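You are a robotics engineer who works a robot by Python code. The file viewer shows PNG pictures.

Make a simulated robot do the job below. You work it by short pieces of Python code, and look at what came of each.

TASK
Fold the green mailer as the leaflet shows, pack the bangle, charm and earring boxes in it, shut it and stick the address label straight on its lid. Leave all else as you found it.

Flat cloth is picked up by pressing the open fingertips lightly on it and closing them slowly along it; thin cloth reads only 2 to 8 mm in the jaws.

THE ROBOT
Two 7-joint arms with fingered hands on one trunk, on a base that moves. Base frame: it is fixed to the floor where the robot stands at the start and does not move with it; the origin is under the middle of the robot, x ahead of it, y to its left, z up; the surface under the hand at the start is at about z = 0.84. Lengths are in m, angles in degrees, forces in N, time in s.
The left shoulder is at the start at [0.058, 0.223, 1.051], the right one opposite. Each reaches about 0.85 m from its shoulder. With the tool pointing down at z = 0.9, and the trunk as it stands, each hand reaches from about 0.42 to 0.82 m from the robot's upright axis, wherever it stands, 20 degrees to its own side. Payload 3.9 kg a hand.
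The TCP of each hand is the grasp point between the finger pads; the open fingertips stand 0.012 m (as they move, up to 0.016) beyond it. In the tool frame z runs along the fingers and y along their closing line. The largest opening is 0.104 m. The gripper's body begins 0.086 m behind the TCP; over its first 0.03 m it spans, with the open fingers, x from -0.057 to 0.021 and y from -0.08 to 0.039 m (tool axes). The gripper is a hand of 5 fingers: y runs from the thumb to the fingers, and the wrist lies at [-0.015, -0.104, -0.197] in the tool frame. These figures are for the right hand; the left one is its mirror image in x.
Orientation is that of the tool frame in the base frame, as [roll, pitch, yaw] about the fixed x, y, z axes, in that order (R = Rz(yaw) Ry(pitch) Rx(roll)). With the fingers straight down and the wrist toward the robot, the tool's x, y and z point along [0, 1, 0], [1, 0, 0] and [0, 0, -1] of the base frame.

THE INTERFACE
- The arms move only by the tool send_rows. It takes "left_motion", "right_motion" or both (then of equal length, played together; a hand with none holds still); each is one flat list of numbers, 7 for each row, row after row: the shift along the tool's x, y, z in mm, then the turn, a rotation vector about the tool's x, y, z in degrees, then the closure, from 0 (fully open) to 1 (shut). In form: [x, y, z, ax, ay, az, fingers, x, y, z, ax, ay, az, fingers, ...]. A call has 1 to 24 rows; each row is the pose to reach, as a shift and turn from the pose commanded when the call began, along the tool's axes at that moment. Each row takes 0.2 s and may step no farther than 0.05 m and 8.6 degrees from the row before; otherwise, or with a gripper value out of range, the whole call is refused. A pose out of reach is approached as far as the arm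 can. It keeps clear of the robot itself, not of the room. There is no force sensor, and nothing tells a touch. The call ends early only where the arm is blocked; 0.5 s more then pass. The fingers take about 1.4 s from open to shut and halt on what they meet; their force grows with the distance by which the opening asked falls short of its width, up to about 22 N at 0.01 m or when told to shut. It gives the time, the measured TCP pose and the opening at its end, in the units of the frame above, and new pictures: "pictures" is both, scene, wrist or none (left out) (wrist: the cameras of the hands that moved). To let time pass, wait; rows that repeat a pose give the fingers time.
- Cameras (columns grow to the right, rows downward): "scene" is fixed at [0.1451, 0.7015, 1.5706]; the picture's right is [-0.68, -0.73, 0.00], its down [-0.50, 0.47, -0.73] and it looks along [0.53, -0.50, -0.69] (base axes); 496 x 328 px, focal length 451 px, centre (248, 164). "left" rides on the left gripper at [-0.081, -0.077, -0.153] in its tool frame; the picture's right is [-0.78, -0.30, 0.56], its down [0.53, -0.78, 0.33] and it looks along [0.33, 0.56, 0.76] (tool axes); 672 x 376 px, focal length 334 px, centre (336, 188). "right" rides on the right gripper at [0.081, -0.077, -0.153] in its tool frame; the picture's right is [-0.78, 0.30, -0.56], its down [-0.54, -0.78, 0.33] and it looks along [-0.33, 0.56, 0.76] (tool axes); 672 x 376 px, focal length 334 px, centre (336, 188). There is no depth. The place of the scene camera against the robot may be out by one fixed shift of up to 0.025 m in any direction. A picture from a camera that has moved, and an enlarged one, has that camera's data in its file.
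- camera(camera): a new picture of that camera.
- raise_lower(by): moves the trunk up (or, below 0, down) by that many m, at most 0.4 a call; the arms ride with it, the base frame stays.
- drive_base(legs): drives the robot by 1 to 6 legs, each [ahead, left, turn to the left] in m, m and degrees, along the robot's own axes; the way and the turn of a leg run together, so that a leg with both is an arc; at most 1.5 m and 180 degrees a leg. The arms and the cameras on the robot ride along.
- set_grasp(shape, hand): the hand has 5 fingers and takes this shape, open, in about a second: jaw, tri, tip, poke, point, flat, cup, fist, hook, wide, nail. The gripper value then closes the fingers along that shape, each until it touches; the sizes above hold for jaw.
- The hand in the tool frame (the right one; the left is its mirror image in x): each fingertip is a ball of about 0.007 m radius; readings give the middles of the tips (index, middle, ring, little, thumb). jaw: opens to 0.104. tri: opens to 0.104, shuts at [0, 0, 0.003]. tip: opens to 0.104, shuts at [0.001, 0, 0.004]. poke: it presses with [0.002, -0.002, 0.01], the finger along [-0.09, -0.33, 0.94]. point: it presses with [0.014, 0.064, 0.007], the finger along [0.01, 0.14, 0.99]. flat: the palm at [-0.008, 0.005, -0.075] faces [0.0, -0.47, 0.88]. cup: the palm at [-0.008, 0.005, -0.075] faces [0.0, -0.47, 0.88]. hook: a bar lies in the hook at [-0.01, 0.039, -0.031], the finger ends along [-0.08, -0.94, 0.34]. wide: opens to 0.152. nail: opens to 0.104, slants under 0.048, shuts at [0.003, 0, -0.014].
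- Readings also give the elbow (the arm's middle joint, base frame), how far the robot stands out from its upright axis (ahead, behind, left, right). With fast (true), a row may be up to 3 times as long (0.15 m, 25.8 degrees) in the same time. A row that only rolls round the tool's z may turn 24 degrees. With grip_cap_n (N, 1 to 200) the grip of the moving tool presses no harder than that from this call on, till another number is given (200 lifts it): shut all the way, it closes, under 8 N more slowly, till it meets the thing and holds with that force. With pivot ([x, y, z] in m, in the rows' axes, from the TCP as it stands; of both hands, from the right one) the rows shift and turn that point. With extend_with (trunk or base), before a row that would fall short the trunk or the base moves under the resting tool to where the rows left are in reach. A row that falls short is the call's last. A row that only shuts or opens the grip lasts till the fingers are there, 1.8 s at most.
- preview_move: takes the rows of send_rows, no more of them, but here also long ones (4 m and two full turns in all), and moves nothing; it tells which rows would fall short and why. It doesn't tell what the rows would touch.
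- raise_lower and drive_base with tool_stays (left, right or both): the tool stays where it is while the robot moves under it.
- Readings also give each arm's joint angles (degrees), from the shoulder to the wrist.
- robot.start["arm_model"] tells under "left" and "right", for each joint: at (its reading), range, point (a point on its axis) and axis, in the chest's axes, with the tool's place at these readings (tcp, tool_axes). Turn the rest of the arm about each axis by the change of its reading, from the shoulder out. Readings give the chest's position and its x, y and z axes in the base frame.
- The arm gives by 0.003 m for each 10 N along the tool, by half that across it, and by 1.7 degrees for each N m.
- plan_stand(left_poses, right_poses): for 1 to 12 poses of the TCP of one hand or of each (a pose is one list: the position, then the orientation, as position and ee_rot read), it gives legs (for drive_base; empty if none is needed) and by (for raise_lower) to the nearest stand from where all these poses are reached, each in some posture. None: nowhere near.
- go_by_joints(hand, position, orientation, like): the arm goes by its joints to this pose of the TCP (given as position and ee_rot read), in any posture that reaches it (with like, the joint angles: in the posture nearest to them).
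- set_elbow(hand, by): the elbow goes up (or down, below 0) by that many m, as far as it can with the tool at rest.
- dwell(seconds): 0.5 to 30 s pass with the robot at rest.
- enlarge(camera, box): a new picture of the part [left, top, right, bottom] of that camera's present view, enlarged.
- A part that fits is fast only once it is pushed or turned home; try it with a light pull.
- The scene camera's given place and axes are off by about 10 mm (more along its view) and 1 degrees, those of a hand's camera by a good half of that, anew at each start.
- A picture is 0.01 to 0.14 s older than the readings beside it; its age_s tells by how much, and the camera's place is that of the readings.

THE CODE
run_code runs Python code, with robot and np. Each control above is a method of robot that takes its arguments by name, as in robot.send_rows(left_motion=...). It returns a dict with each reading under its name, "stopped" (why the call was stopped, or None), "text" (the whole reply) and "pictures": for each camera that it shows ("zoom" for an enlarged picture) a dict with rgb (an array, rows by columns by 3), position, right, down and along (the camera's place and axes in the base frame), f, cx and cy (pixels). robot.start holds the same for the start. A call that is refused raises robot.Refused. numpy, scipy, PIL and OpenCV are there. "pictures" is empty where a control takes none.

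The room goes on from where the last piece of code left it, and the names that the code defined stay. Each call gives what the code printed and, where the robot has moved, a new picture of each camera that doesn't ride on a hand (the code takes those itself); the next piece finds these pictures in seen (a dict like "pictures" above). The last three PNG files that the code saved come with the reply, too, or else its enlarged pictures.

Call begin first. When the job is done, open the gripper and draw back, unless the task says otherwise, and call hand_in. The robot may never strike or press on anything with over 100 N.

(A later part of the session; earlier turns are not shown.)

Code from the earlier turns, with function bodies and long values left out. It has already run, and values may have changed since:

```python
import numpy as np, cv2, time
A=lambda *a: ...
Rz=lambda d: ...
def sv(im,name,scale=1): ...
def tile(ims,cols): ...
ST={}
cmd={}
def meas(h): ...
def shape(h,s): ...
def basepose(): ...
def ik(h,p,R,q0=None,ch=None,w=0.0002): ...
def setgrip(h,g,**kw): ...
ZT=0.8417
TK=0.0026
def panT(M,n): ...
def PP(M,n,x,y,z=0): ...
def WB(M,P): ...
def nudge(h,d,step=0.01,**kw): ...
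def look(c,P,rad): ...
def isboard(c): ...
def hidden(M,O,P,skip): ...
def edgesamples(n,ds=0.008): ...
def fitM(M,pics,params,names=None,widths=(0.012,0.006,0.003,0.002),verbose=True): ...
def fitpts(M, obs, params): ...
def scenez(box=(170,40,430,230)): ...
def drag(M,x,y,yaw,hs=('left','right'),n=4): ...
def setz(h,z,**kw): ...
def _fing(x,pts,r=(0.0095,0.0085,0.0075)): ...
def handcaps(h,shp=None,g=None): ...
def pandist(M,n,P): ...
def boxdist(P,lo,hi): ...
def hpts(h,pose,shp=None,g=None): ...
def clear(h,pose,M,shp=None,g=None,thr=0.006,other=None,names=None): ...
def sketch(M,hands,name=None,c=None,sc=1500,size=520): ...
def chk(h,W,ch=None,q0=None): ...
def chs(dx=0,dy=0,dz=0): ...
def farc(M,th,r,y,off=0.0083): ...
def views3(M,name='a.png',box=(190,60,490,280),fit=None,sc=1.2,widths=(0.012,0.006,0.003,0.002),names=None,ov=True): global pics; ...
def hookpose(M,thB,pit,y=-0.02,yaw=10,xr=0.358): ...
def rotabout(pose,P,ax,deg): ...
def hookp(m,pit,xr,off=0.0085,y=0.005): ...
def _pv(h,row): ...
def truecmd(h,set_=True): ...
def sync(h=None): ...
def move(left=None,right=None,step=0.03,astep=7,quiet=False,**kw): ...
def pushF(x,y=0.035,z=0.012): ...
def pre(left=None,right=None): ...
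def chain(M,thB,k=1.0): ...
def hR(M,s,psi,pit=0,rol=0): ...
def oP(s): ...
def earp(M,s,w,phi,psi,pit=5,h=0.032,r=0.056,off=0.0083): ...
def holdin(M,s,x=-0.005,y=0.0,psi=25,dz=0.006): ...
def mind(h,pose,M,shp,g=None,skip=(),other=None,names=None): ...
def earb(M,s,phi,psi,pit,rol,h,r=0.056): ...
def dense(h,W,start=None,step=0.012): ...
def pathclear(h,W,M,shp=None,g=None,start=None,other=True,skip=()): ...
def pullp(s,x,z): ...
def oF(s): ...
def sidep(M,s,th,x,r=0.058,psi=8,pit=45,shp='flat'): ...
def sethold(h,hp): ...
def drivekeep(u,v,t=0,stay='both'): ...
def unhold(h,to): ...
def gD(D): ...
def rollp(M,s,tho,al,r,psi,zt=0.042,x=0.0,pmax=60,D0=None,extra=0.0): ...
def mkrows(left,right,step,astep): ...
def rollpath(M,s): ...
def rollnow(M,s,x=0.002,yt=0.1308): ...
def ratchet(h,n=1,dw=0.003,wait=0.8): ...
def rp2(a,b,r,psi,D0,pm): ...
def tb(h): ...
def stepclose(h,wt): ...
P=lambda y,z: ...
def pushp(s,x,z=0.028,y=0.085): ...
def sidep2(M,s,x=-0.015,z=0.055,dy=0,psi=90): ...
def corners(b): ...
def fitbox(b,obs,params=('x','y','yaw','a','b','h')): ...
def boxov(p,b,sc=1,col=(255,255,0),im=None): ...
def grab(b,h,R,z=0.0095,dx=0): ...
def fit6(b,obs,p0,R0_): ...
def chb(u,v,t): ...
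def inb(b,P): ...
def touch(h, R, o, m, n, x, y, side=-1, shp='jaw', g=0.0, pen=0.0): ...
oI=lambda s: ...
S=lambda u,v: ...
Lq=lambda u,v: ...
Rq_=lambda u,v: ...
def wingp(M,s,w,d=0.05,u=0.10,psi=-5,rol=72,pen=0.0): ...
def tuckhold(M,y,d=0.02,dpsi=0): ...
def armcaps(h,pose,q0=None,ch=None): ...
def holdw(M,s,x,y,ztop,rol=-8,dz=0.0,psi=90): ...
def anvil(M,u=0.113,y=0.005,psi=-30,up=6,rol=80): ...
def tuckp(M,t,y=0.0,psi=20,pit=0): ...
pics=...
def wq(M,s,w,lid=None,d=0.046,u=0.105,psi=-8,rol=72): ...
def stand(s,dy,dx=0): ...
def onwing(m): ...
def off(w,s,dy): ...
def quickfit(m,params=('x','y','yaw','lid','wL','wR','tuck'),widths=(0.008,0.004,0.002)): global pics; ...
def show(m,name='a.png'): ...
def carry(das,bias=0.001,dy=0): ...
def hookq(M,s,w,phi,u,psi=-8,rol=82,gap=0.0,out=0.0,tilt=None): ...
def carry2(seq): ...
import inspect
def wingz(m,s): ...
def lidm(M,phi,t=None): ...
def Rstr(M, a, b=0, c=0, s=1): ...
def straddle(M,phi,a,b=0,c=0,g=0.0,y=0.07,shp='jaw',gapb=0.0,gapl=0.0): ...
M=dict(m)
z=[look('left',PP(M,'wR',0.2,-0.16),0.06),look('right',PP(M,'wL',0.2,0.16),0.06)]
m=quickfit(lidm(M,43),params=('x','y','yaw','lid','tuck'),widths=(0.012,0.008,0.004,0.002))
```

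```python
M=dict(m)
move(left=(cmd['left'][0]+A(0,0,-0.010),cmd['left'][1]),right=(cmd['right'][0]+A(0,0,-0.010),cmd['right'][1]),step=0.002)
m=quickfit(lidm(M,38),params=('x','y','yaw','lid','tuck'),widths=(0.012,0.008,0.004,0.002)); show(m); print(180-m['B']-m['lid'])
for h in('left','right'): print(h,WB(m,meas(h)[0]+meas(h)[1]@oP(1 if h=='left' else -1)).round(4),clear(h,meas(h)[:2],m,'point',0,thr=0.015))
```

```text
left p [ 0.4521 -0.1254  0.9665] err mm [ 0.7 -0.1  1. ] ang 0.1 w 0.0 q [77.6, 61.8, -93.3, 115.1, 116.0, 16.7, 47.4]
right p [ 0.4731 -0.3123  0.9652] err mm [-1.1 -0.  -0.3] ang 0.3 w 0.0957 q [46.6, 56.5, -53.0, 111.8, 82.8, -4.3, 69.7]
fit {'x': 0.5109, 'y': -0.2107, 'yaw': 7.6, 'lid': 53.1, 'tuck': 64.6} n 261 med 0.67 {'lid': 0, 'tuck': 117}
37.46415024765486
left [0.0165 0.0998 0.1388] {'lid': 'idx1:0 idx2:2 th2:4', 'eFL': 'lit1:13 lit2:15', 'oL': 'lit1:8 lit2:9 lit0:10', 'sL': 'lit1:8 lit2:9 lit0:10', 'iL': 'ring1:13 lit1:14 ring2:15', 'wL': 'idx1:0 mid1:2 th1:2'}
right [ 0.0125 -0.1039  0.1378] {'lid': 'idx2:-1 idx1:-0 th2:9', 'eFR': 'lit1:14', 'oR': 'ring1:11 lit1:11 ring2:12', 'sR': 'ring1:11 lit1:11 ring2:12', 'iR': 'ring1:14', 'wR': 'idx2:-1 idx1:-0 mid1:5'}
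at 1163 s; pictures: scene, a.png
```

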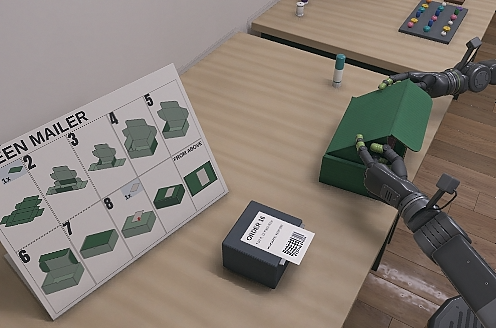

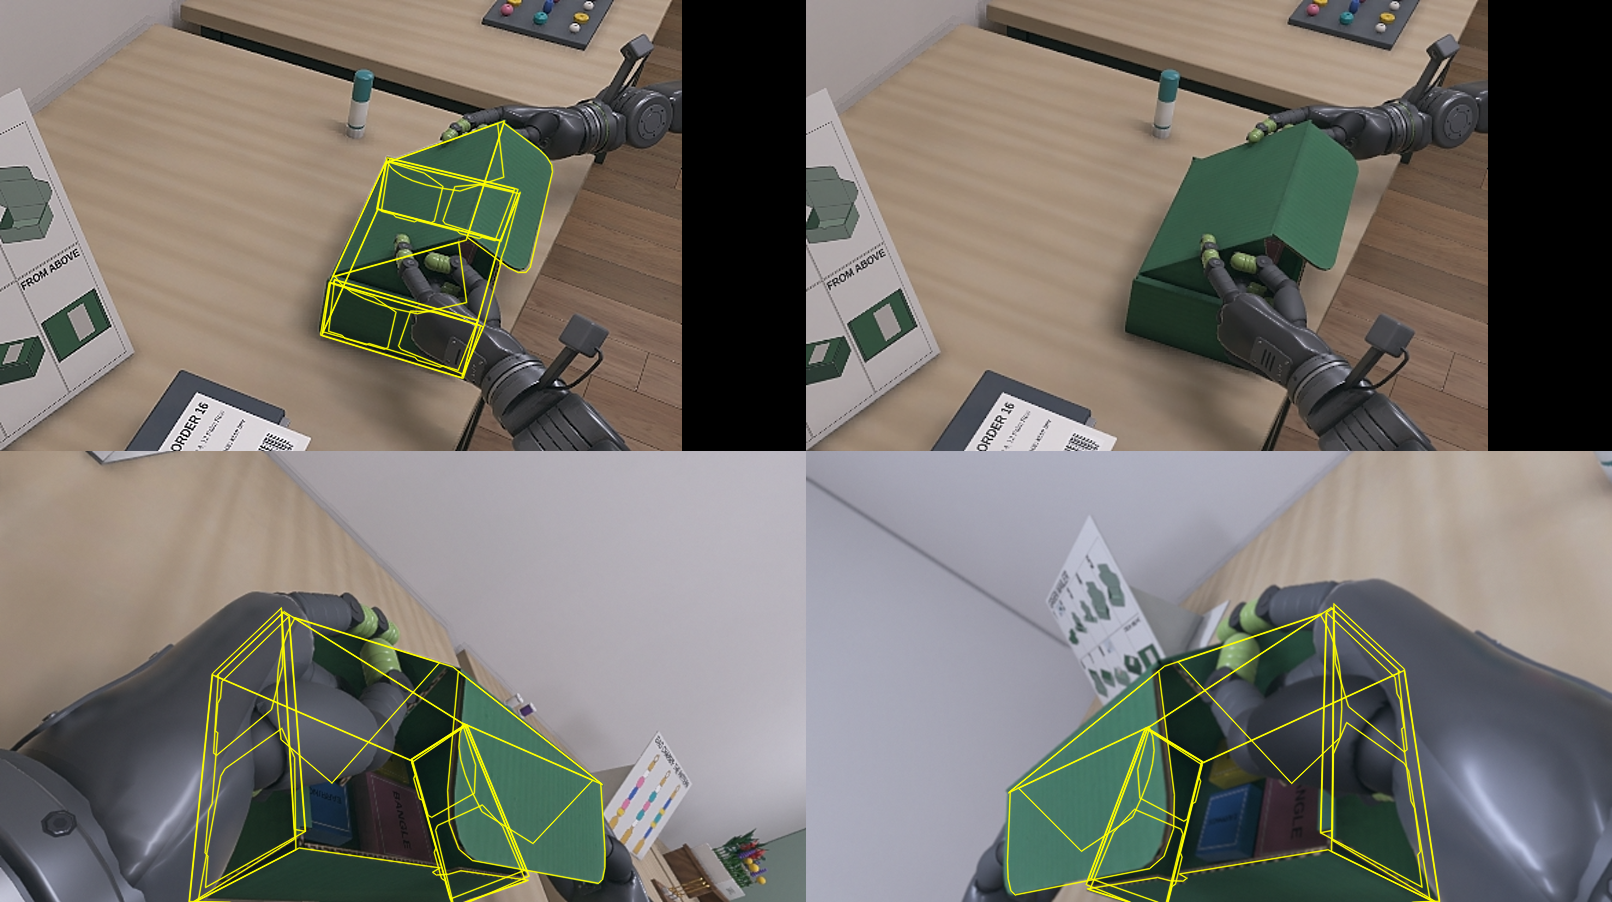

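```python
M=dict(m); Rb=Rz(M['yaw'])
p,R=cmd['right']
W=[(p+Rb@A(0,-0.004,0.010),R),(p+Rb@A(0,-0.03,0.03),R),(p+Rb@A(0,-0.06,0.07),R)]
chk('right',W)
move(right=W[0],step=0.002,quiet=True); move(right=W[1:],step=0.015)
m=quickfit(M,params=('x','y','yaw','lid','tuck'),widths=(0.012,0.008,0.004,0.002)); show(m); print(180-m['B']-m['lid'])
def fork(M,phi,t,pit,g,y=0.02,psi=0,gapl=0.0,gapt=0.0):
    m=lidm(M,phi,t); R=hR(M,-1,psi,pit); Rl,tl=panT(m,'lid'); Rt,tt=panT(m,'tuck')
    p=PP(m,'lid',0.29,y,0.01)
    P_,r_,N_=hpts('right',(p,R),'jaw',g); th=np.array([k.startswith('th') for k in N_]); fi=np.array([k[:2] in('id','mi','ri','li') for k in N_]); d=np.zeros(3)
    for _ in range(80):
        Q=(P_+d-tl)@Rl; e=(-Q[:,2]-TK/2-r_)[fi]; k=np.argmin(e); d+=Rl[:,2]*(e[k]-gapl)*0.7; wl=(str(N_[fi][k]),round(Q[fi][k,0]-0.1537,3))
        Q=(P_+d-tt)@Rt; ok=th&(Q[:,0]>0.3027-0.004)
        if not ok.any(): ok=N_=='th2'
        e=(-Q[:,2]-TK/2-r_)[ok]; k=np.argmin(e); d+=Rt[:,2]*(e[k]-gapt)*0.7; wt=(str(N_[ok][k]),round(Q[ok][k,0]-0.3027,3),'z%.3f'%((P_+d)[ok][k,2]-ZT))
    return (p+d,R),m,wl,wt
for g in(0.2,0.3,0.4):
    print('g',g)
    for phi,t,pit in((37,65,0),(37,85,0),(36,104,2),(30,104,8),(24,104,12),(20,102,14)):
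        w,mm,wl,wt=fork(M,phi,t,pit,g); print(phi,t,pit,wl,wt,WB(M,w[0]).round(3),'tip',WB(M,PP(mm,'tuck',0.374,0)).round(4),clear('right',w,mm,'jaw',g,thr=0.008))
```

```text
[ 0.475 -0.316  0.976] [ 48.  57. -53. 112.  84.  -5.  70.] 
   [ 0.478 -0.342  0.996] [ 42.  57. -41. 112. 100. -12.  55.] 
   [ 0.482 -0.372  1.036] [ 43.  61. -35. 112. 107. -18.  53.] 
right p [ 0.4823 -0.3725  1.0365] err mm [ 0.2 -0.7  1. ] ang 0.3 w 0.0957 q [42.3, 61.5, -34.8, 112.2, 107.6, -17.9, 52.5]
fit {'x': 0.5111, 'y': -0.2107, 'yaw': 7.4, 'lid': 51.8, 'tuck': 65.9} n 207 med 0.60 {'lid': 0, 'tuck': 91}
38.73850480372665
g 0.2
37 65 0 ('mid2', np.float64(0.104)) ('th2', np.float64(0.059), 'z0.149') [-0.05   0.02   0.152] tip [-0.105  0.     0.135] {'lid': 'mid2:-0 idx2:0 ring2:4', 'tuck': 'th2:-0'}
37 85 0 ('mid2', np.float64(0.084)) ('th2', np.float64(0.05), 'z0.137') [-0.034  0.02   0.14 ] tip [-0.0898  0.      0.1155] {'lid': 'mid2:-0 idx2:0 ring2:4', 'tuck': 'th2:-0'}
36 104 2 ('mid2', np.float64(0.068)) ('th2', np.float64(0.05), 'z0.124') [-0.022  0.02   0.128] tip [-0.0703 -0.      0.1003] {'lid': 'mid2:-0 idx2:0 ring2:4', 'tuck': 'th2:-0 th1:6'}
30 104 8 ('mid2', np.float64(0.068)) ('th2', np.float64(0.05), 'z0.108') [-0.027  0.02   0.117] tip [-0.0718  0.      0.0848] {'lid': 'mid2:-0 idx2:0 ring2:4', 'tuck': 'th2:0 th1:6'}
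24 104 12 ('mid2', np.float64(0.067)) ('th2', np.float64(0.047), 'z0.095') [-0.029  0.02   0.107] tip [-0.0716  0.      0.0692] {'F': 'th2:7', 'lid': 'mid2:0 idx2:0 ring2:4', 'tuck': 'th2:0 th1:5 th0:8'}
20 102 14 ('mid2', np.float64(0.068)) ('th2', np.float64(0.044), 'z0.088') [-0.032  0.02   0.102] tip [-0.073   0.      0.0592] {'F': 'th2:-0', 'lid': 'mid2:0 idx2:0 ring2:4', 'tuck': 'th2:-0 th1:5'}
g 0.3
37 65 0 ('mid2', np.float64(0.109)) ('th2', np.float64(0.052), 'z0.152') [-0.049  0.02   0.155] tip [-0.105  0.     0.135] {'lid': 'mid2:-0 idx2:0 ring2:4', 'tuck': 'th2:-0'}
37 85 0 ('mid2', np.float64(0.092)) ('th2', np.float64(0.044), 'z0.142') [-0.035  0.02   0.145] tip [-0.0898  0.      0.1155] {'lid': 'mid2:-0 idx2:0 ring2:4', 'tuck': 'th2:-0'}
36 104 2 ('mid2', np.float64(0.079)) ('th2', np.float64(0.043), 'z0.130') [-0.025  0.02   0.134] tip [-0.0703 -0.      0.1003] {'lid': 'mid2:0 idx2:0 ring2:4', 'tuck': 'th2:0'}
30 104 8 ('mid2', np.float64(0.079)) ('th2', np.float64(0.043), 'z0.114') [-0.03   0.02   0.123] tip [-0.0718  0.      0.0848] {'lid': 'mid2:-0 idx2:0 ring2:4', 'tuck': 'th2:0'}
24 104 12 ('mid2', np.float64(0.077)) ('th2', np.float64(0.041), 'z0.101') [-0.034  0.02   0.113] tip [-0.0716  0.      0.0692] {'lid': 'mid2:-0 idx2:0 ring2:4', 'tuck': 'th2:0 th1:8'}
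20 102 14 ('mid2', np.float64(0.078)) ('th2', np.float64(0.038), 'z0.093') [-0.036  0.02   0.107] tip [-0.073   0.      0.0592] {'F': 'th2:6', 'lid': 'mid2:0 idx2:0 ring2:4', 'tuck': 'th2:-0 th1:8'}
g 0.4
37 65 0 ('mid2', np.float64(0.115)) ('th2', np.float64(0.045), 'z0.156') [-0.048  0.02   0.159] tip [-0.105  0.     0.135] {'lid': 'mid2:-0 idx2:0 ring2:4', 'tuck': 'th2:-0'}
37 85 0 ('mid2', np.float64(0.1)) ('th2', np.float64(0.038), 'z0.147') [-0.036  0.02   0.15 ] tip [-0.0898  0.      0.1155] {'lid': 'mid2:-0 idx2:0 ring2:4', 'tuck': 'th2:0'}
36 104 2 ('mid2', np.float64(0.089)) ('th2', np.float64(0.037), 'z0.136') [-0.028  0.02   0.14 ] tip [-0.0703 -0.      0.1003] {'lid': 'mid2:-0 idx2:0 ring2:4', 'tuck': 'th2:0'}
30 104 8 ('mid2', np.float64(0.089)) ('th2', np.float64(0.037), 'z0.121') [-0.034  0.02   0.129] tip [-0.0718  0.      0.0848] {'lid': 'mid2:0 idx2:0 ring2:4', 'tuck': 'th2:0'}
24 104 12 ('mid2', np.float64(0.088)) ('th2', np.float64(0.035), 'z0.107') [-0.038  0.02   0.118] tip [-0.0716  0.      0.0692] {'lid': 'mid2:0 idx2:0 ring2:4', 'tuck': 'th2:0'}
20 102 14 ('mid2', np.float64(0.088)) ('th2', np.float64(0.032), 'z0.099') [-0.04   0.02   0.111] tip [-0.073   0.      0.0592] {'lid': 'mid2:0 idx2:0 ring2:4', 'tuck': 'th2:-0'}
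at 1166 s; pictures: scene, a.png
```

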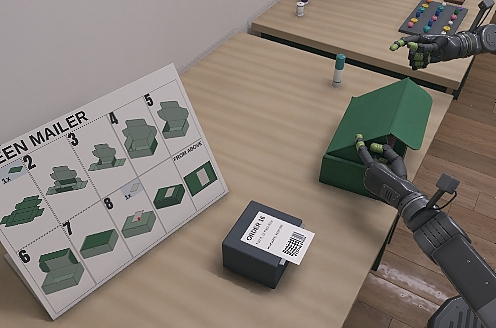

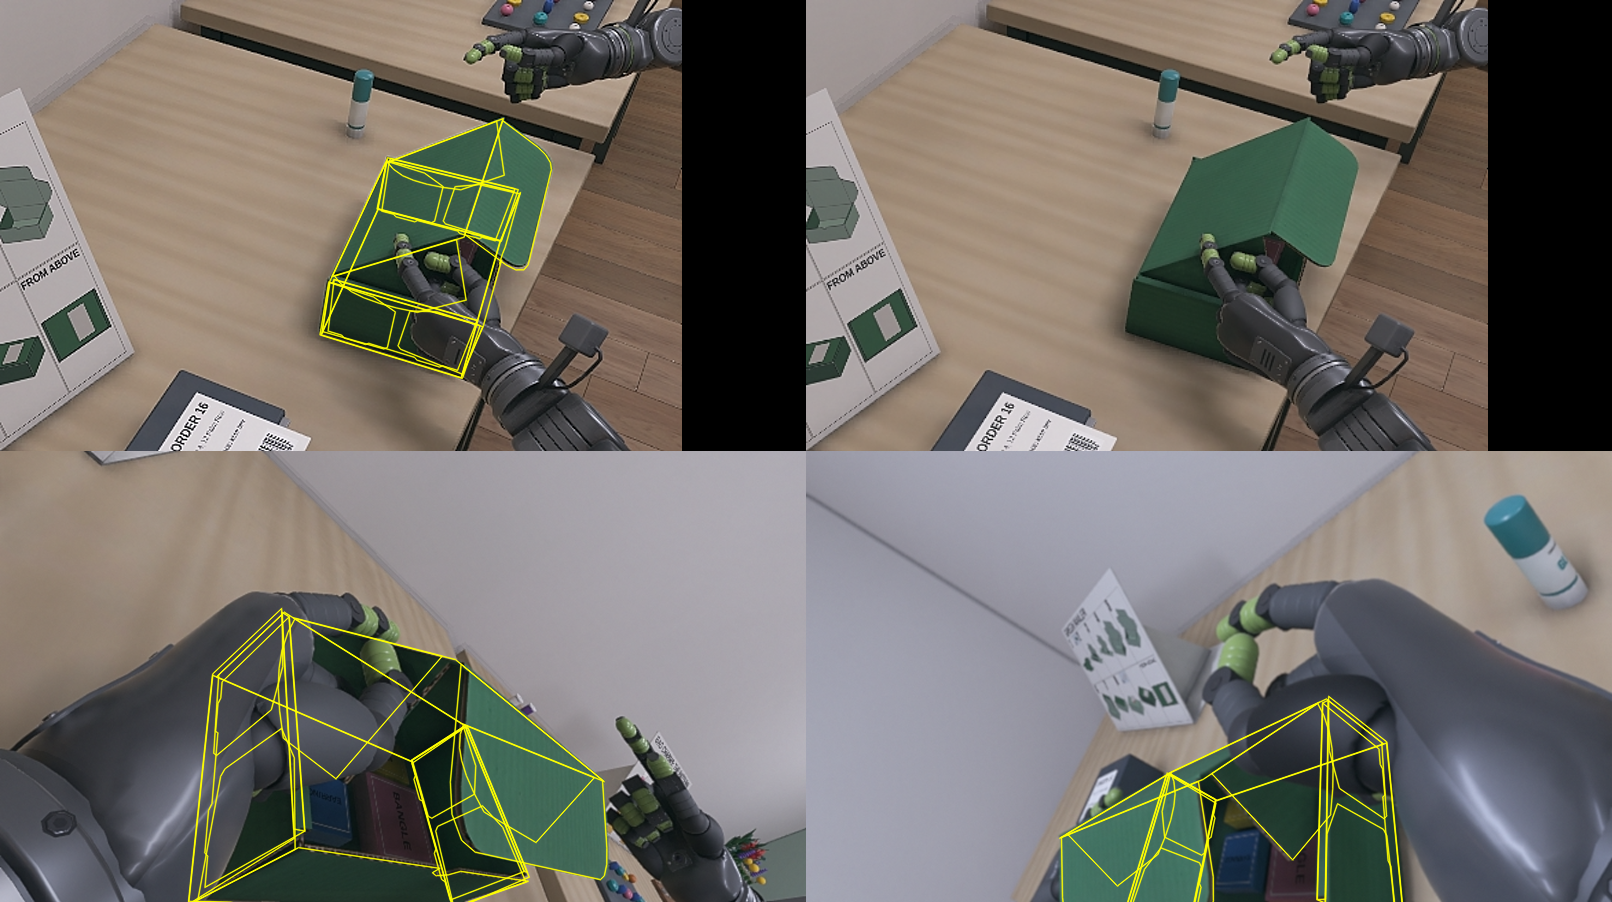

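```python
M=dict(m); G=0.27; YF=0.015
w0,mm,wl,wt=fork(M,38.7,66,0,G,YF,gapl=0.004,gapt=0.010); print(wl,wt,WB(M,w0[0]))
up0=(w0[0]+A(0,0,0.05),w0[1])
p,R=cmd['right']
W=[(p+A(0,0,0.05),R),(up0[0]+Rz(M['yaw'])@A(0,-0.06,0.03),hR(M,-1,0,0,40)),up0,w0]
W2=[fork(M,*a,G,YF)[0] for a in((37,85,0),(36,104,2),(30,104,8),(24,104,12))]
chk('right',W+W2); pathclear('right',W,M,'jaw',G)
print(pre(right=W[:3]))
```

```text
('mid2', np.float64(0.118)) ('th2', np.float64(0.056), 'z0.164') [-0.0526  0.015   0.1664]
   [ 0.482 -0.372  1.086] [ 51.  63. -37. 113. 101. -20.  65.] 
   [ 0.465 -0.262  1.088] [ 91.  40. -58. 108.  74. -71.  79.] 
   [ 0.457 -0.203  1.058] [109.  14. -77.  93.  67. -97.  73.] 
   [ 0.457 -0.203  1.008] [104.  16. -80.  97.  63. -94.  77.] 
   [ 0.475 -0.2    0.985] [102.  15. -82.  95.  60. -91.  75.] 
   [ 0.485 -0.199  0.974] [101.  15. -83.  94.  57. -89.  76.] 
   [ 0.48  -0.2    0.963] [100.  17. -85. 101.  50. -88.  81.] 
   [ 0.477 -0.2    0.953] [ 98.  17. -87. 104.  44. -88.  85.] 
path clearance 3.9 mm lid mid2
None
at 1166 s; pictures: scene
```

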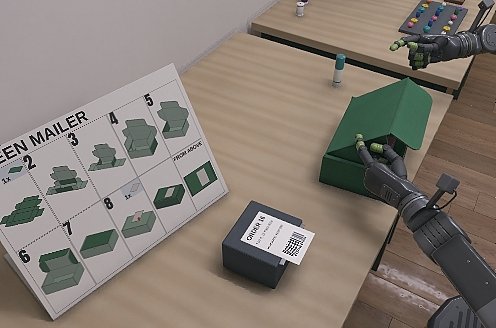

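```python
move(right=W[0],quiet=True); shape('right','jaw')
move(right=W[1:3]); setgrip('right',G); print(ST['right_fingertips'])
P_,r_,N_=hpts('right',(np.zeros(3),np.eye(3)),'jaw',G)
for k in('idx2','mid2','ring2','th2'): print(k,P_[N_==k][-1].round(4),r_[N_==k][-1])
m=quickfit(M,params=('x','y','yaw','lid','tuck'),widths=(0.008,0.004,0.002)); show(m); print(180-m['B']-m['lid'])
```

```text
right p [ 0.4546 -0.2022  1.0593] err mm [-2.4  0.3  1.2] ang 0.2 w 0.1014 q [109.3, 14.9, -76.0, 94.4, 67.0, -97.7, 73.7]
[[0.0063, 0.0454, 0.0038], [-0.0114, 0.0447, 0.0044], [-0.0282, 0.0459, -0.0001], [-0.0431, 0.0471, -0.014], [-0.0009, -0.0457, 0.0033]]
idx2 [0.006  0.0445 0.0035] 0.007
mid2 [-0.011   0.0449  0.004 ] 0.007
ring2 [-0.028   0.0458  0.    ] 0.007
th2 [ 0.     -0.045   0.0028] 0.008
fit {'x': 0.5121, 'y': -0.2143, 'yaw': 7.5, 'lid': 52.0, 'tuck': 65.1} n 247 med 0.61 {'lid': 0, 'tuck': 102}
38.55049141451285
at 1173 s; pictures: scene, a.png
```

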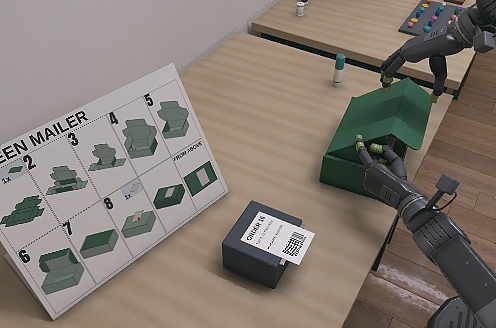

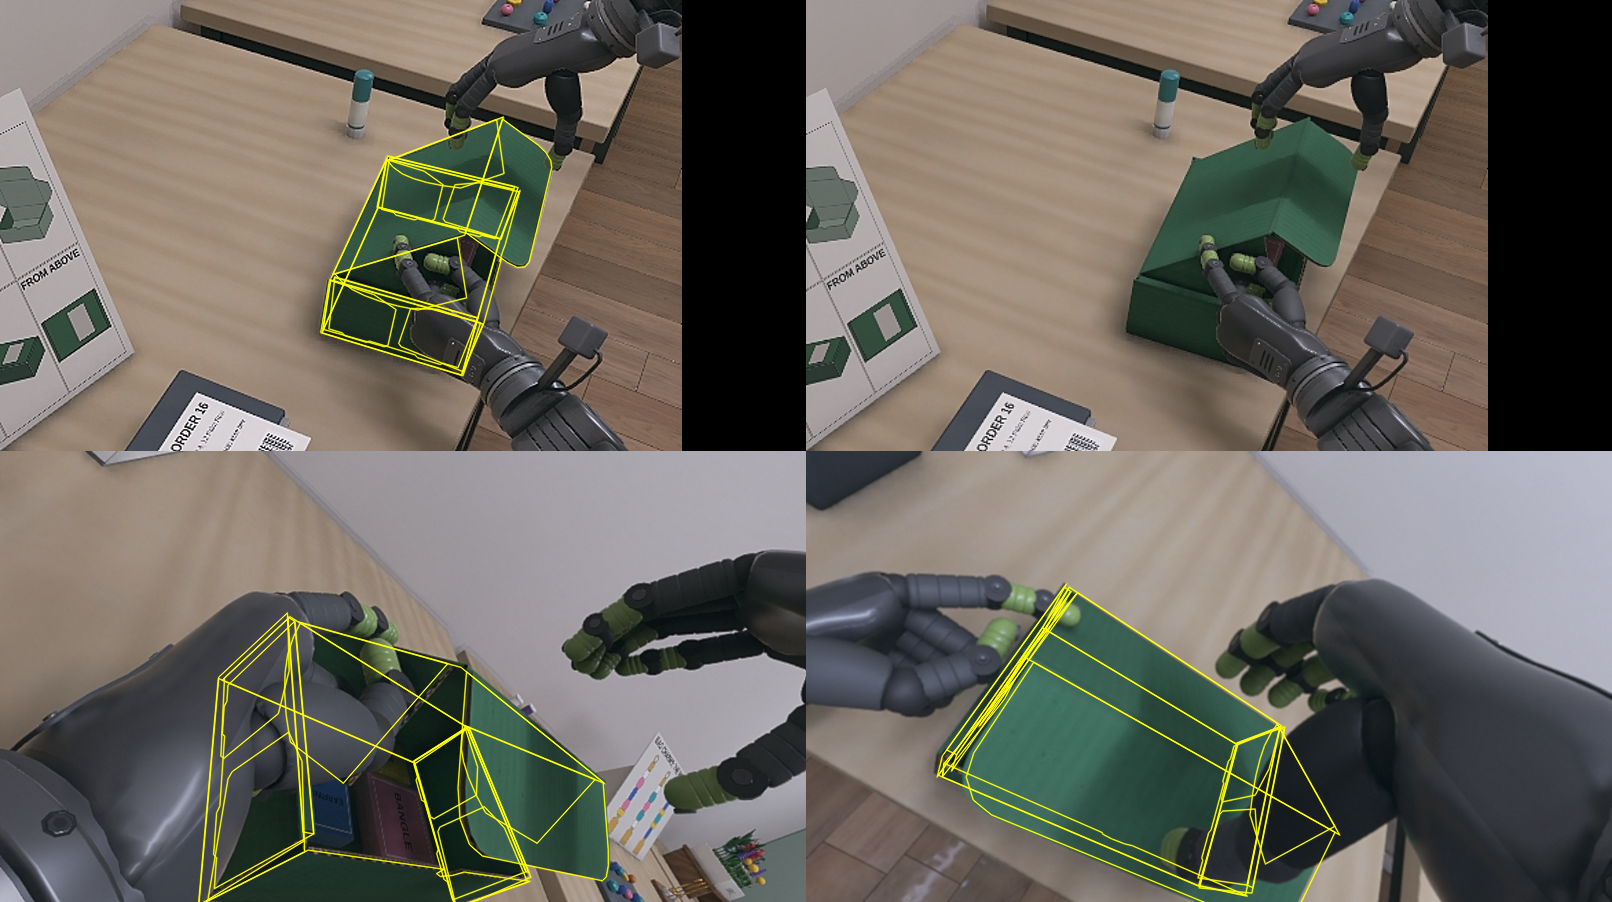

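```python
M.update(x=0.5116,y=-0.2125,yaw=7.5,lid=52.0,tuck=65.3)
w0,mm,wl,wt=fork(M,38.0,66,0,G,YF,gapl=0.0,gapt=0.004); print(wl,wt,WB(M,w0[0]))
move(right=(w0[0]+A(0,0,0.012),w0[1]),step=0.015,quiet=True); move(right=w0,step=0.003)
def backp(M,psi,pit,rol=0,y=0.015,z=0.058,gap=0.0):
    return touch('left',hR(M,1,psi,pit,rol),oP(1),M,'B',0.0762+z,y,shp='point',pen=-gap)
oth=hpts('right',fork(M,24,104,12,G,YF)[0],'jaw',G)
for psi,pit,rol in((90,0,0),(90,30,0),(90,45,0),(95,45,0),(80,30,0),(80,45,0),(70,30,0),(90,45,-15),(90,60,0),(75,40,-20)):
    w=backp(M,psi,pit,rol); print(psi,pit,rol,WB(M,w[0]+w[1]@oP(1)).round(3),clear('left',w,M,'point',0,thr=0.012,other=oth)); chk('left',[w])
m=quickfit(M,params=('x','y','yaw','lid','tuck'),widths=(0.008,0.004,0.002)); show(m); print(180-m['B']-m['lid'])
```

```text
('mid2', np.float64(0.113)) ('th2', np.float64(0.056), 'z0.156') [-0.0515  0.015   0.1586]
right p [ 0.4591 -0.2048  0.9998] err mm [ 0.6 -0.4 -0.5] ang 0.3 w 0.0738 q [104.1, 16.9, -80.1, 98.8, 62.2, -93.6, 77.2]
90 0 0 [0.087 0.015 0.059] {'B': 'th2:0 idx1:1 idx2:2', 'lid': 'th2:0 idx1:1 th1:2'}
   [ 0.601 -0.121  0.9  ] [ 97.   0. -87.   8. 123. -84. -82.] SHORT 0.004 1.2
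90 30 0 [0.09  0.015 0.059] {'B': 'th2:0 th0:0 th1:1', 'lid': 'th0:2 idx1:5 th2:5', 'eBL': 'th0:3 th1:10', 'oL': 'th0:3 th1:12', 'sL': 'th0:6', 'iL': 'th0:6 th1:12', 'wL': 'th0:5'}
   [ 0.606 -0.129  0.868] [  90.    6. -138.    7.   26.   82.   79.] SHORT 0.008 2.6
90 45 0 [0.09  0.015 0.059] {'B': 'th2:-0 th0:0 th1:1', 'lid': 'idx1:5 idx0:5 palm:7', 'eBL': 'th0:3 palm:8 th1:11', 'oL': 'th0:3 palm:6', 'sL': 'palm:10', 'iL': 'th0:6 palm:10', 'wL': 'palm:8', 'printer': 'wrist:-36'}
   [ 0.607 -0.14   0.855] [  84.    7. -126.    7.   28.   83.   72.] SHORT 0.014 4.6
95 45 0 [0.087 0.015 0.059] {'B': 'th2:-0 idx1:1 idx2:1', 'lid': 'idx1:3 idx0:5 idx2:6', 'eBL': 'th0:8', 'oL': 'th0:8 palm:12', 'iL': 'th0:11', 'printer': 'wrist:-36'}
   [ 0.607 -0.141  0.855] [  84.    7. -117.    7.   19.   85.   72.] SHORT 0.022 7.2
80 30 0 [0.106 0.015 0.059] {'B': 'th0:-0 th1:5 th2:8', 'lid': 'th0:1 th1:9', 'eBL': 'th0:1 th1:11', 'oL': 'th0:1', 'sL': 'th0:4', 'iL': 'th0:4', 'wL': 'th0:4'}
   [ 0.611 -0.127  0.868] [  97.   11. -146.   27.   36.   67.   76.] 
80 45 0 [0.105 0.015 0.059] {'B': 'th0:0 palm:4 th1:5', 'lid': 'palm:5', 'eBL': 'th0:1 palm:5 th1:12', 'oL': 'th0:-0 palm:3', 'sL': 'palm:6', 'iL': 'th0:5 palm:7', 'wL': 'palm:7', 'printer': 'wrist:-34', 'label': 'wrist:-4'}
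   [ 0.614 -0.137  0.855] [  84.    7. -136.    8.   41.   78.   72.] 
70 30 0 [0.123 0.015 0.059] {'B': 'th0:0 th1:7', 'lid': 'th0:0 th1:11', 'eBL': 'th0:1', 'oL': 'th0:-0', 'sL': 'th0:3', 'iL': 'th0:3', 'wL': 'th0:3'}
   [ 0.618 -0.126  0.868] [ 78.  23. -68.  45. 130. -52. -73.] 
90 45 -15 [0.09  0.015 0.059] {'B': 'idx1:0 idx0:0 palm:1', 'lid': 'idx1:0 idx0:0 palm:1', 'eBL': 'palm:3 th0:5', 'oL': 'palm:0 th0:5', 'sL': 'palm:3', 'iL': 'palm:4 th0:10', 'wL': 'palm:2', 'printer': 'wrist:-33'}
   [ 0.619 -0.138  0.86 ] [  84.    7. -121.    7.   25.   82.   58.] SHORT 0.011 3.6
90 60 0 [0.09  0.015 0.059] {'base': 'th0:10', 'B': 'th2:0 th0:0 th1:1', 'lid': 'palm:5 idx0:6 idx1:6', 'eBL': 'th0:4 palm:5', 'oL': 'th0:4 palm:4', 'sL': 'palm:11', 'iL': 'palm:8 th0:8', 'wL': 'palm:9', 'table': 'wrist:-38 flange:-18 cam:-13', 'printer': 'wrist:-33'}
   [ 0.609 -0.153  0.845] [  77.    7. -114.    7.   31.   84.   67.] SHORT 0.023 7.5
75 40 -20 [0.116 0.015 0.059] {'B': 'th0:0 palm:2 th1:10', 'lid': 'palm:3 th0:7 idx0:11', 'eBL': 'th0:0 palm:4', 'oL': 'th0:-1 palm:1', 'sL': 'palm:3 th0:4', 'iL': 'palm:3 th0:5', 'wL': 'palm:3 th0:9', 'printer': 'wrist:-6', 'label': 'wrist:6'}
   [ 0.632 -0.127  0.866] [  98.   18. -140.   43.   48.   55.   42.] 
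fit {'x': 0.5118, 'y': -0.2133, 'yaw': 7.6, 'lid': 52.0, 'tuck': 64.1} n 211 med 0.62 {'lid': 0, 'tuck': 82}
38.593631089355995
at 1176 s; pictures: scene, a.png
```

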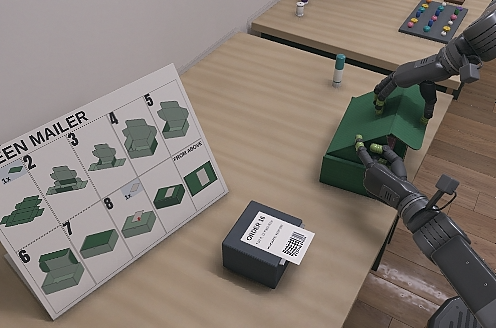

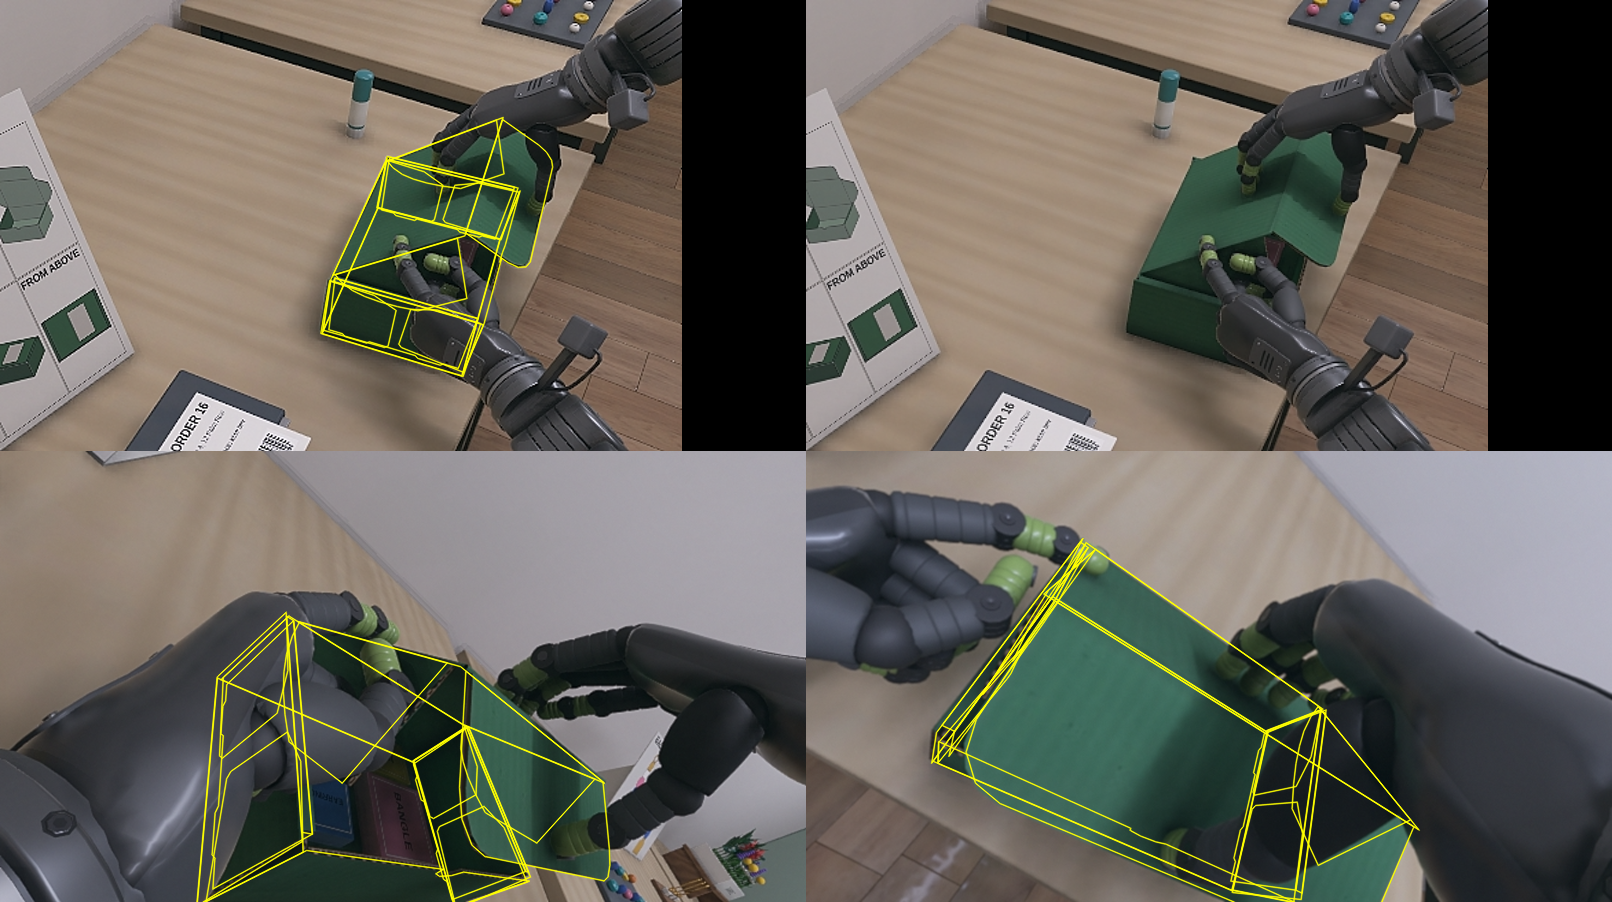

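```python
import io,contextlib
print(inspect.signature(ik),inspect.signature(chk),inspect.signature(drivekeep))
res=[]
RB,tB=panT(M,'B')
def backq(M,shp,psi,pit,rol,y,z,gap=0.0):
    o={'point':oP(1),'poke':A(-0.002,0.0,0.003)}[shp]
    return touch('left',hR(M,1,psi,pit,rol),o,M,'B',0.0762+z,y,shp=shp,pen=-gap),o
for shp in('point','poke'):
  for psi in(30,45,60,75,85):
    for pit in(-30,-20,-10,0,15):
      for rol in(-15,0,15,30):
        try: w,o=backq(M,shp,psi,pit,rol,0.03,0.066)
        except Exception as e: print(e); break
        x=WB(M,w[0]+w[1]@o)[0]
        if x>0.088: continue
        P_,r_,N_=hpts('left',w,shp,0); nt=N_!='idx2'; 
        ni=np.array([not k.startswith('idx') for k in N_])
        c=min((pandist(M,n,P_[ni])-r_[ni]).min() for n in('B','lid','sL','oL'))
        ci=(pandist(M,'lid',P_[~ni])-r_[~ni]).min()
        res.append((shp,psi,pit,rol,round(x,4),round(c*1000,1),round(ci*1000,1),w))
for r in res:
    if r[5]>2: print(r[:7],end=''); chk('left',[r[7]])
```

```text
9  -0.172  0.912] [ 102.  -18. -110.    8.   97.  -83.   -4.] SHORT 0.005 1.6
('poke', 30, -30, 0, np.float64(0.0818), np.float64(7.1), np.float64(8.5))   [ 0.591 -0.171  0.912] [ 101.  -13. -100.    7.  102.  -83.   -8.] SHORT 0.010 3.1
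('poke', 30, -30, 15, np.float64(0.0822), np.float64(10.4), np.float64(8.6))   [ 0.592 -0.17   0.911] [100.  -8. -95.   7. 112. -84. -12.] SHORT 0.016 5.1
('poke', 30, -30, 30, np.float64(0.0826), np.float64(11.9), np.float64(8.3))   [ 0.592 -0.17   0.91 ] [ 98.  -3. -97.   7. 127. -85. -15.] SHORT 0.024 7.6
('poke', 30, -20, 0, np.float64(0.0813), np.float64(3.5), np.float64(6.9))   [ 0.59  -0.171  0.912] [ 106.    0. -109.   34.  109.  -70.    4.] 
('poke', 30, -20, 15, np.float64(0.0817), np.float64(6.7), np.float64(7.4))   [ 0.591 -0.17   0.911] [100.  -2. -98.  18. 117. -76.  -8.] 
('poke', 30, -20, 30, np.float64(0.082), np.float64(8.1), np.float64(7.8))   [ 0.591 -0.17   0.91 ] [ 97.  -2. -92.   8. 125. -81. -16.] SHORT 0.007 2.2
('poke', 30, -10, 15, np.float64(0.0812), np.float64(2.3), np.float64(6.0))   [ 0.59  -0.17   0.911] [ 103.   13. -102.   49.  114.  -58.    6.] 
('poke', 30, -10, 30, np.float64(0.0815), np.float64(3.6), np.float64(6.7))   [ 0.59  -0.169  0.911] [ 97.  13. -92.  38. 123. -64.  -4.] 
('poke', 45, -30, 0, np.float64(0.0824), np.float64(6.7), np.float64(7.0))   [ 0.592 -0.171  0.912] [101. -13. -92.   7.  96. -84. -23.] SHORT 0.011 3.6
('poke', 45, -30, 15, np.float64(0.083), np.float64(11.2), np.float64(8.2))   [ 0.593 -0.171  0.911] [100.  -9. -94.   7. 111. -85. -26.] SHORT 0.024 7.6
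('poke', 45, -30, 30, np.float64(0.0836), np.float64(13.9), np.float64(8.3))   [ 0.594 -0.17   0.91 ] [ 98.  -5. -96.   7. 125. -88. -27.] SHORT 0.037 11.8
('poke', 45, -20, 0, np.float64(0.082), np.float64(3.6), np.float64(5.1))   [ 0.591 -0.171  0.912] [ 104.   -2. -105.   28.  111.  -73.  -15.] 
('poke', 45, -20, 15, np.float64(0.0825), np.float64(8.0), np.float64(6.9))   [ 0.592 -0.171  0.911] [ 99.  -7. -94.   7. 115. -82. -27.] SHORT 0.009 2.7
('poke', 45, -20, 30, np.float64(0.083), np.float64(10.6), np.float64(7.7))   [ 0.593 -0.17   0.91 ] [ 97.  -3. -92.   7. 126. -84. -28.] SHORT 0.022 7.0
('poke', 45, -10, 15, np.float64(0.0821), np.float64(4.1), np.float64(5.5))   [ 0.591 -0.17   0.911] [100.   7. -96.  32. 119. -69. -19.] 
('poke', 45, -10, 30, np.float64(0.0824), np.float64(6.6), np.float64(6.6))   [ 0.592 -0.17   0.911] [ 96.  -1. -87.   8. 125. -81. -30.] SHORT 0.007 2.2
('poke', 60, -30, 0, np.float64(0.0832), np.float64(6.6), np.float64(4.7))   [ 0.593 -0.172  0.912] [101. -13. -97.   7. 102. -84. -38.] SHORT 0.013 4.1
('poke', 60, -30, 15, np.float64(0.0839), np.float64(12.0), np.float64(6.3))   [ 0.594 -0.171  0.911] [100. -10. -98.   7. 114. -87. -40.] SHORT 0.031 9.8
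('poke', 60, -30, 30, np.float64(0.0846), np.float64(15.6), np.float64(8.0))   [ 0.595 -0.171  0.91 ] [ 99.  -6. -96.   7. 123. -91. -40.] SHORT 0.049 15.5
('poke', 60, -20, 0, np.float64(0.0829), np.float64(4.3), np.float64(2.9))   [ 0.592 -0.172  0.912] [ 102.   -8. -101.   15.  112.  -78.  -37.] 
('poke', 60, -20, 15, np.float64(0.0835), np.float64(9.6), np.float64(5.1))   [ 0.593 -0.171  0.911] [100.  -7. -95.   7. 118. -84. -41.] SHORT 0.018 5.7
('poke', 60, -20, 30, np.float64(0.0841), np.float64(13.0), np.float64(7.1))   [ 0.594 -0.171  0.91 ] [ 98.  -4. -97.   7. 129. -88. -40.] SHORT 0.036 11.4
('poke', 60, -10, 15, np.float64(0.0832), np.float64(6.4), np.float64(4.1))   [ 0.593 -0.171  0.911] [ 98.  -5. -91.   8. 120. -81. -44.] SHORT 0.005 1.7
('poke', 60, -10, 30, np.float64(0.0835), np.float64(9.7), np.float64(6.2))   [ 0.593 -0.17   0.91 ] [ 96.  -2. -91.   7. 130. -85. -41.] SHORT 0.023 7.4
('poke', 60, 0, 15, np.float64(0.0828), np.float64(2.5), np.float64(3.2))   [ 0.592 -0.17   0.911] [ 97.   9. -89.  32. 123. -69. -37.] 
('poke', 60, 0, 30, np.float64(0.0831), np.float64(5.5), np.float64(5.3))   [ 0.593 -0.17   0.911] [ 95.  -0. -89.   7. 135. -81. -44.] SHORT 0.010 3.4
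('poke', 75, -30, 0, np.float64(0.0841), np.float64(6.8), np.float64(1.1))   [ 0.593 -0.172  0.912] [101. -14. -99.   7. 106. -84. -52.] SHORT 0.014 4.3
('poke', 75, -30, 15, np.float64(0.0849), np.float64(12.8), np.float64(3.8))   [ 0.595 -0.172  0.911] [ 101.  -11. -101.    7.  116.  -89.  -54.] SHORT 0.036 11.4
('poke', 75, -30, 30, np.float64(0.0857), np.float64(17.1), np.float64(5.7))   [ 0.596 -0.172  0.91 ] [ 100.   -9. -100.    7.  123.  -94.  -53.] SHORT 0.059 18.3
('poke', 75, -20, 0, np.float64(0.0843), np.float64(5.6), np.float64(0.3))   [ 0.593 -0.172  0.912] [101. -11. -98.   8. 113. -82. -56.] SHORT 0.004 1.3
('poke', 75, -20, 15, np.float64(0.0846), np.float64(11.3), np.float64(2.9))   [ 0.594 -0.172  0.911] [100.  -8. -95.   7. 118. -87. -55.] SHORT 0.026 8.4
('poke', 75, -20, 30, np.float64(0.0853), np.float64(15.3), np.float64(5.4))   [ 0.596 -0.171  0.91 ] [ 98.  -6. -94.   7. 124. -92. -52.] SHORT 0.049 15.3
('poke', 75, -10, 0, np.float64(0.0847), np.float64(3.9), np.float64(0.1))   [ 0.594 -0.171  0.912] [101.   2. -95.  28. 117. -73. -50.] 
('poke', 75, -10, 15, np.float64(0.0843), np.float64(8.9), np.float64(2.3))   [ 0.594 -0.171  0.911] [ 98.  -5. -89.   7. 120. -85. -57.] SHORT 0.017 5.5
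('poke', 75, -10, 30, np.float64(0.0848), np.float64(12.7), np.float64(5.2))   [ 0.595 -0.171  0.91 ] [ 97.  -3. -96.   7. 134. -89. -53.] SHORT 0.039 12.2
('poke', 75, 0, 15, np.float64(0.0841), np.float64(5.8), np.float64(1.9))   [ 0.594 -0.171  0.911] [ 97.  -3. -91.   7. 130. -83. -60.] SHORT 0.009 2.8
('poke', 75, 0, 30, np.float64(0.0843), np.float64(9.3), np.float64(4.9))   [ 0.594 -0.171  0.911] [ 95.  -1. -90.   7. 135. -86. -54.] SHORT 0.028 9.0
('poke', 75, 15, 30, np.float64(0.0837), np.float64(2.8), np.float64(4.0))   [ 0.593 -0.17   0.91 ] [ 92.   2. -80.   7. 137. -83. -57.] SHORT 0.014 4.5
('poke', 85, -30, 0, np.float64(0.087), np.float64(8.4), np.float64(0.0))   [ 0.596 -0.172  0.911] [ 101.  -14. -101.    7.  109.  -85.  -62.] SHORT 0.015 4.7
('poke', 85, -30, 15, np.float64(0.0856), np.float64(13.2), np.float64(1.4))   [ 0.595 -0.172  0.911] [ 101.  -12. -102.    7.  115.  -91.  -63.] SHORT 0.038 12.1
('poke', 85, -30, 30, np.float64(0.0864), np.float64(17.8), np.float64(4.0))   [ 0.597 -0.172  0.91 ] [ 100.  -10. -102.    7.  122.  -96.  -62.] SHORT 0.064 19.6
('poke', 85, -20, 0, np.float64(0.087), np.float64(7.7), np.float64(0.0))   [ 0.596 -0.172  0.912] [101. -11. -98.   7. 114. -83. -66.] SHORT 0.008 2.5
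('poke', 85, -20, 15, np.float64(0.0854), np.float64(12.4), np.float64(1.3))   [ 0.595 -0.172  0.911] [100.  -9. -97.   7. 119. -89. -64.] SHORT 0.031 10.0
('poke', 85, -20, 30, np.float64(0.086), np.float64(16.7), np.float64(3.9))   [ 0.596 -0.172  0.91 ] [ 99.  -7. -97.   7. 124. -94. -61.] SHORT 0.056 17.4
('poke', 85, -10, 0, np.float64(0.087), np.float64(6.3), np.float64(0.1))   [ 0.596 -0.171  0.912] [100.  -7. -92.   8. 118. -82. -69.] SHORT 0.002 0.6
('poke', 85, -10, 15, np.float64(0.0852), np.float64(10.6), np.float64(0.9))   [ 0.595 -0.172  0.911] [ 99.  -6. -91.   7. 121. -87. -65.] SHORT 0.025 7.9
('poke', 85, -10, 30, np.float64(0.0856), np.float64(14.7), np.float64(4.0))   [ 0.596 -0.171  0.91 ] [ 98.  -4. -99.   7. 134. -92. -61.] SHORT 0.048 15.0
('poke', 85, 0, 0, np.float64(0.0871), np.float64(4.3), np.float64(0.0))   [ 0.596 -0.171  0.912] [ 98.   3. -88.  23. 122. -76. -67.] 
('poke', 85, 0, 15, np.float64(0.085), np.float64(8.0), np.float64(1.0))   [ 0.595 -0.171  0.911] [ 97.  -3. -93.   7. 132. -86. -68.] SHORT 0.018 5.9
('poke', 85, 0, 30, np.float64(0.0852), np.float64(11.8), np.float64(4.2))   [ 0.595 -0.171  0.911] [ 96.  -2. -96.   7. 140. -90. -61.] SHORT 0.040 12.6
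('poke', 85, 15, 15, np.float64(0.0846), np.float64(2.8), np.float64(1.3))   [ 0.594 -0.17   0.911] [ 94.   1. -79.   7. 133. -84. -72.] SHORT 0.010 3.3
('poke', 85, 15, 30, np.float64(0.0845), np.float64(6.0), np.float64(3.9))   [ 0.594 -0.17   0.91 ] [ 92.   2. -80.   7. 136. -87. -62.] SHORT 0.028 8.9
at 1176 s; pictures: none, as the robot has not moved
```

```python
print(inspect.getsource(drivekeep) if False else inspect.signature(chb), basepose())
ch=chb(0.02,-0.245,-8)
for r in res:
    if r[0]=='point' and r[5]>3 and r[1]>=60 and r[2]>=-10: print(r[:7],end=''); chk('left',[r[7]],ch)
chk('right',[cmd['right']]+W2,ch)
```

```text
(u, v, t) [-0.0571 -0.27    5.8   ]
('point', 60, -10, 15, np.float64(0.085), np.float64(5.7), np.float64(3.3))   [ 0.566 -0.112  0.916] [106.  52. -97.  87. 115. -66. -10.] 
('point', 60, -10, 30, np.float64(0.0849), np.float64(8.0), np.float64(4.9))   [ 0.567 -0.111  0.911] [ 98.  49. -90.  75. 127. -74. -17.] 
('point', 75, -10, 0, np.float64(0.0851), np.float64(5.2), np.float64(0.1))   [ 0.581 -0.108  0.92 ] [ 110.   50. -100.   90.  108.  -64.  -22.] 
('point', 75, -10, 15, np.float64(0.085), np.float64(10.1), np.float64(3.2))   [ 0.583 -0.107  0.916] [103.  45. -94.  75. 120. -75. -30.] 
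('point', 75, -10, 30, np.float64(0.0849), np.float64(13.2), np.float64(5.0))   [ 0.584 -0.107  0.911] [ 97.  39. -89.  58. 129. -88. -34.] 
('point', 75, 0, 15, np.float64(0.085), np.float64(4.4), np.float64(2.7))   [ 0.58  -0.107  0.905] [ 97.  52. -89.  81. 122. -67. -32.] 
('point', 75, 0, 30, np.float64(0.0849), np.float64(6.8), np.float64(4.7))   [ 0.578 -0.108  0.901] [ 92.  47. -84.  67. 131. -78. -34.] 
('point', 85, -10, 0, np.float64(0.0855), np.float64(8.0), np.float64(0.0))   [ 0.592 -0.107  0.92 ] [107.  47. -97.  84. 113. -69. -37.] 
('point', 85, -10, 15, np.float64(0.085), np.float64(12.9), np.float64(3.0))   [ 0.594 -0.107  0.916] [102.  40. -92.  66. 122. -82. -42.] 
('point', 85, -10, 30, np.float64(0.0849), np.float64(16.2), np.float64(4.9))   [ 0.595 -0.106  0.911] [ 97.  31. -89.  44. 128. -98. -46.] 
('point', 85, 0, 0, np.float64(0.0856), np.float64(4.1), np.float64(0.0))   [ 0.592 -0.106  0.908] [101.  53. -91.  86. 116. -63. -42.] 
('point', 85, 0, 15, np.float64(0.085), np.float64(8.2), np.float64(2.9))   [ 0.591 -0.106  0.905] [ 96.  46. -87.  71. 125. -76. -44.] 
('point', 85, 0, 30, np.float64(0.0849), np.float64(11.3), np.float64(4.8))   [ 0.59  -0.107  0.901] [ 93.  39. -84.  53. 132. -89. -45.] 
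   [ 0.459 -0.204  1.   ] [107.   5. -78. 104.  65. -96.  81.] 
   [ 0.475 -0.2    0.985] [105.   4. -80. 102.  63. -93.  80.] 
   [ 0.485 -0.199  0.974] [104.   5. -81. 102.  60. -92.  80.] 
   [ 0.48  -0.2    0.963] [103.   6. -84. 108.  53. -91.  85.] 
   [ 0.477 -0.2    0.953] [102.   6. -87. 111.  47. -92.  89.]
at 1176 s; pictures: none, as the robot has not moved
```

```python
Rb=Rz(M['yaw'])
move(right=(cmd['right'][0]+A(0,0,-0.002),cmd['right'][1]),quiet=True)
p,R=cmd['left']
W=[(p+Rb@A(0,0.004,0.010),R),(p+Rb@A(0,0.03,0.03),R),(p+Rb@A(0.02,0.05,0.06),R)]
chk('left',W); pathclear('left',W[1:],M,'point',0,start=W[0])
move(left=W[0],step=0.002,quiet=True); move(left=W[1:],step=0.015)
m=quickfit(M,params=('x','y','yaw','lid','tuck'),widths=(0.008,0.004,0.002)); show(m); print(180-m['B']-m['lid'])
```

```text
[ 0.451 -0.121  0.976] [ 79.  63. -93. 116. 117.  15.  47.] 
   [ 0.447 -0.096  0.996] [ 77.  67. -87. 116. 110.  10.  56.] 
   [ 0.465 -0.073  1.026] [ 86.  68. -92. 112.  87.   7.  84.] 
path clearance 16.5 mm wL idx2
left p [ 0.4648 -0.0718  1.0259] err mm [0.1 1.3 0.4] ang 0.2 w 0.0001 q [58.1, 65.1, -57.5, 112.5, 95.6, -5.0, 67.9]
fit {'x': 0.5131, 'y': -0.2118, 'yaw': 8.5, 'lid': 52.4, 'tuck': 64.3} n 167 med 0.92 {'lid': 0, 'tuck': 57}
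38.18862754616044
at 1181 s; pictures: scene, a.png
```

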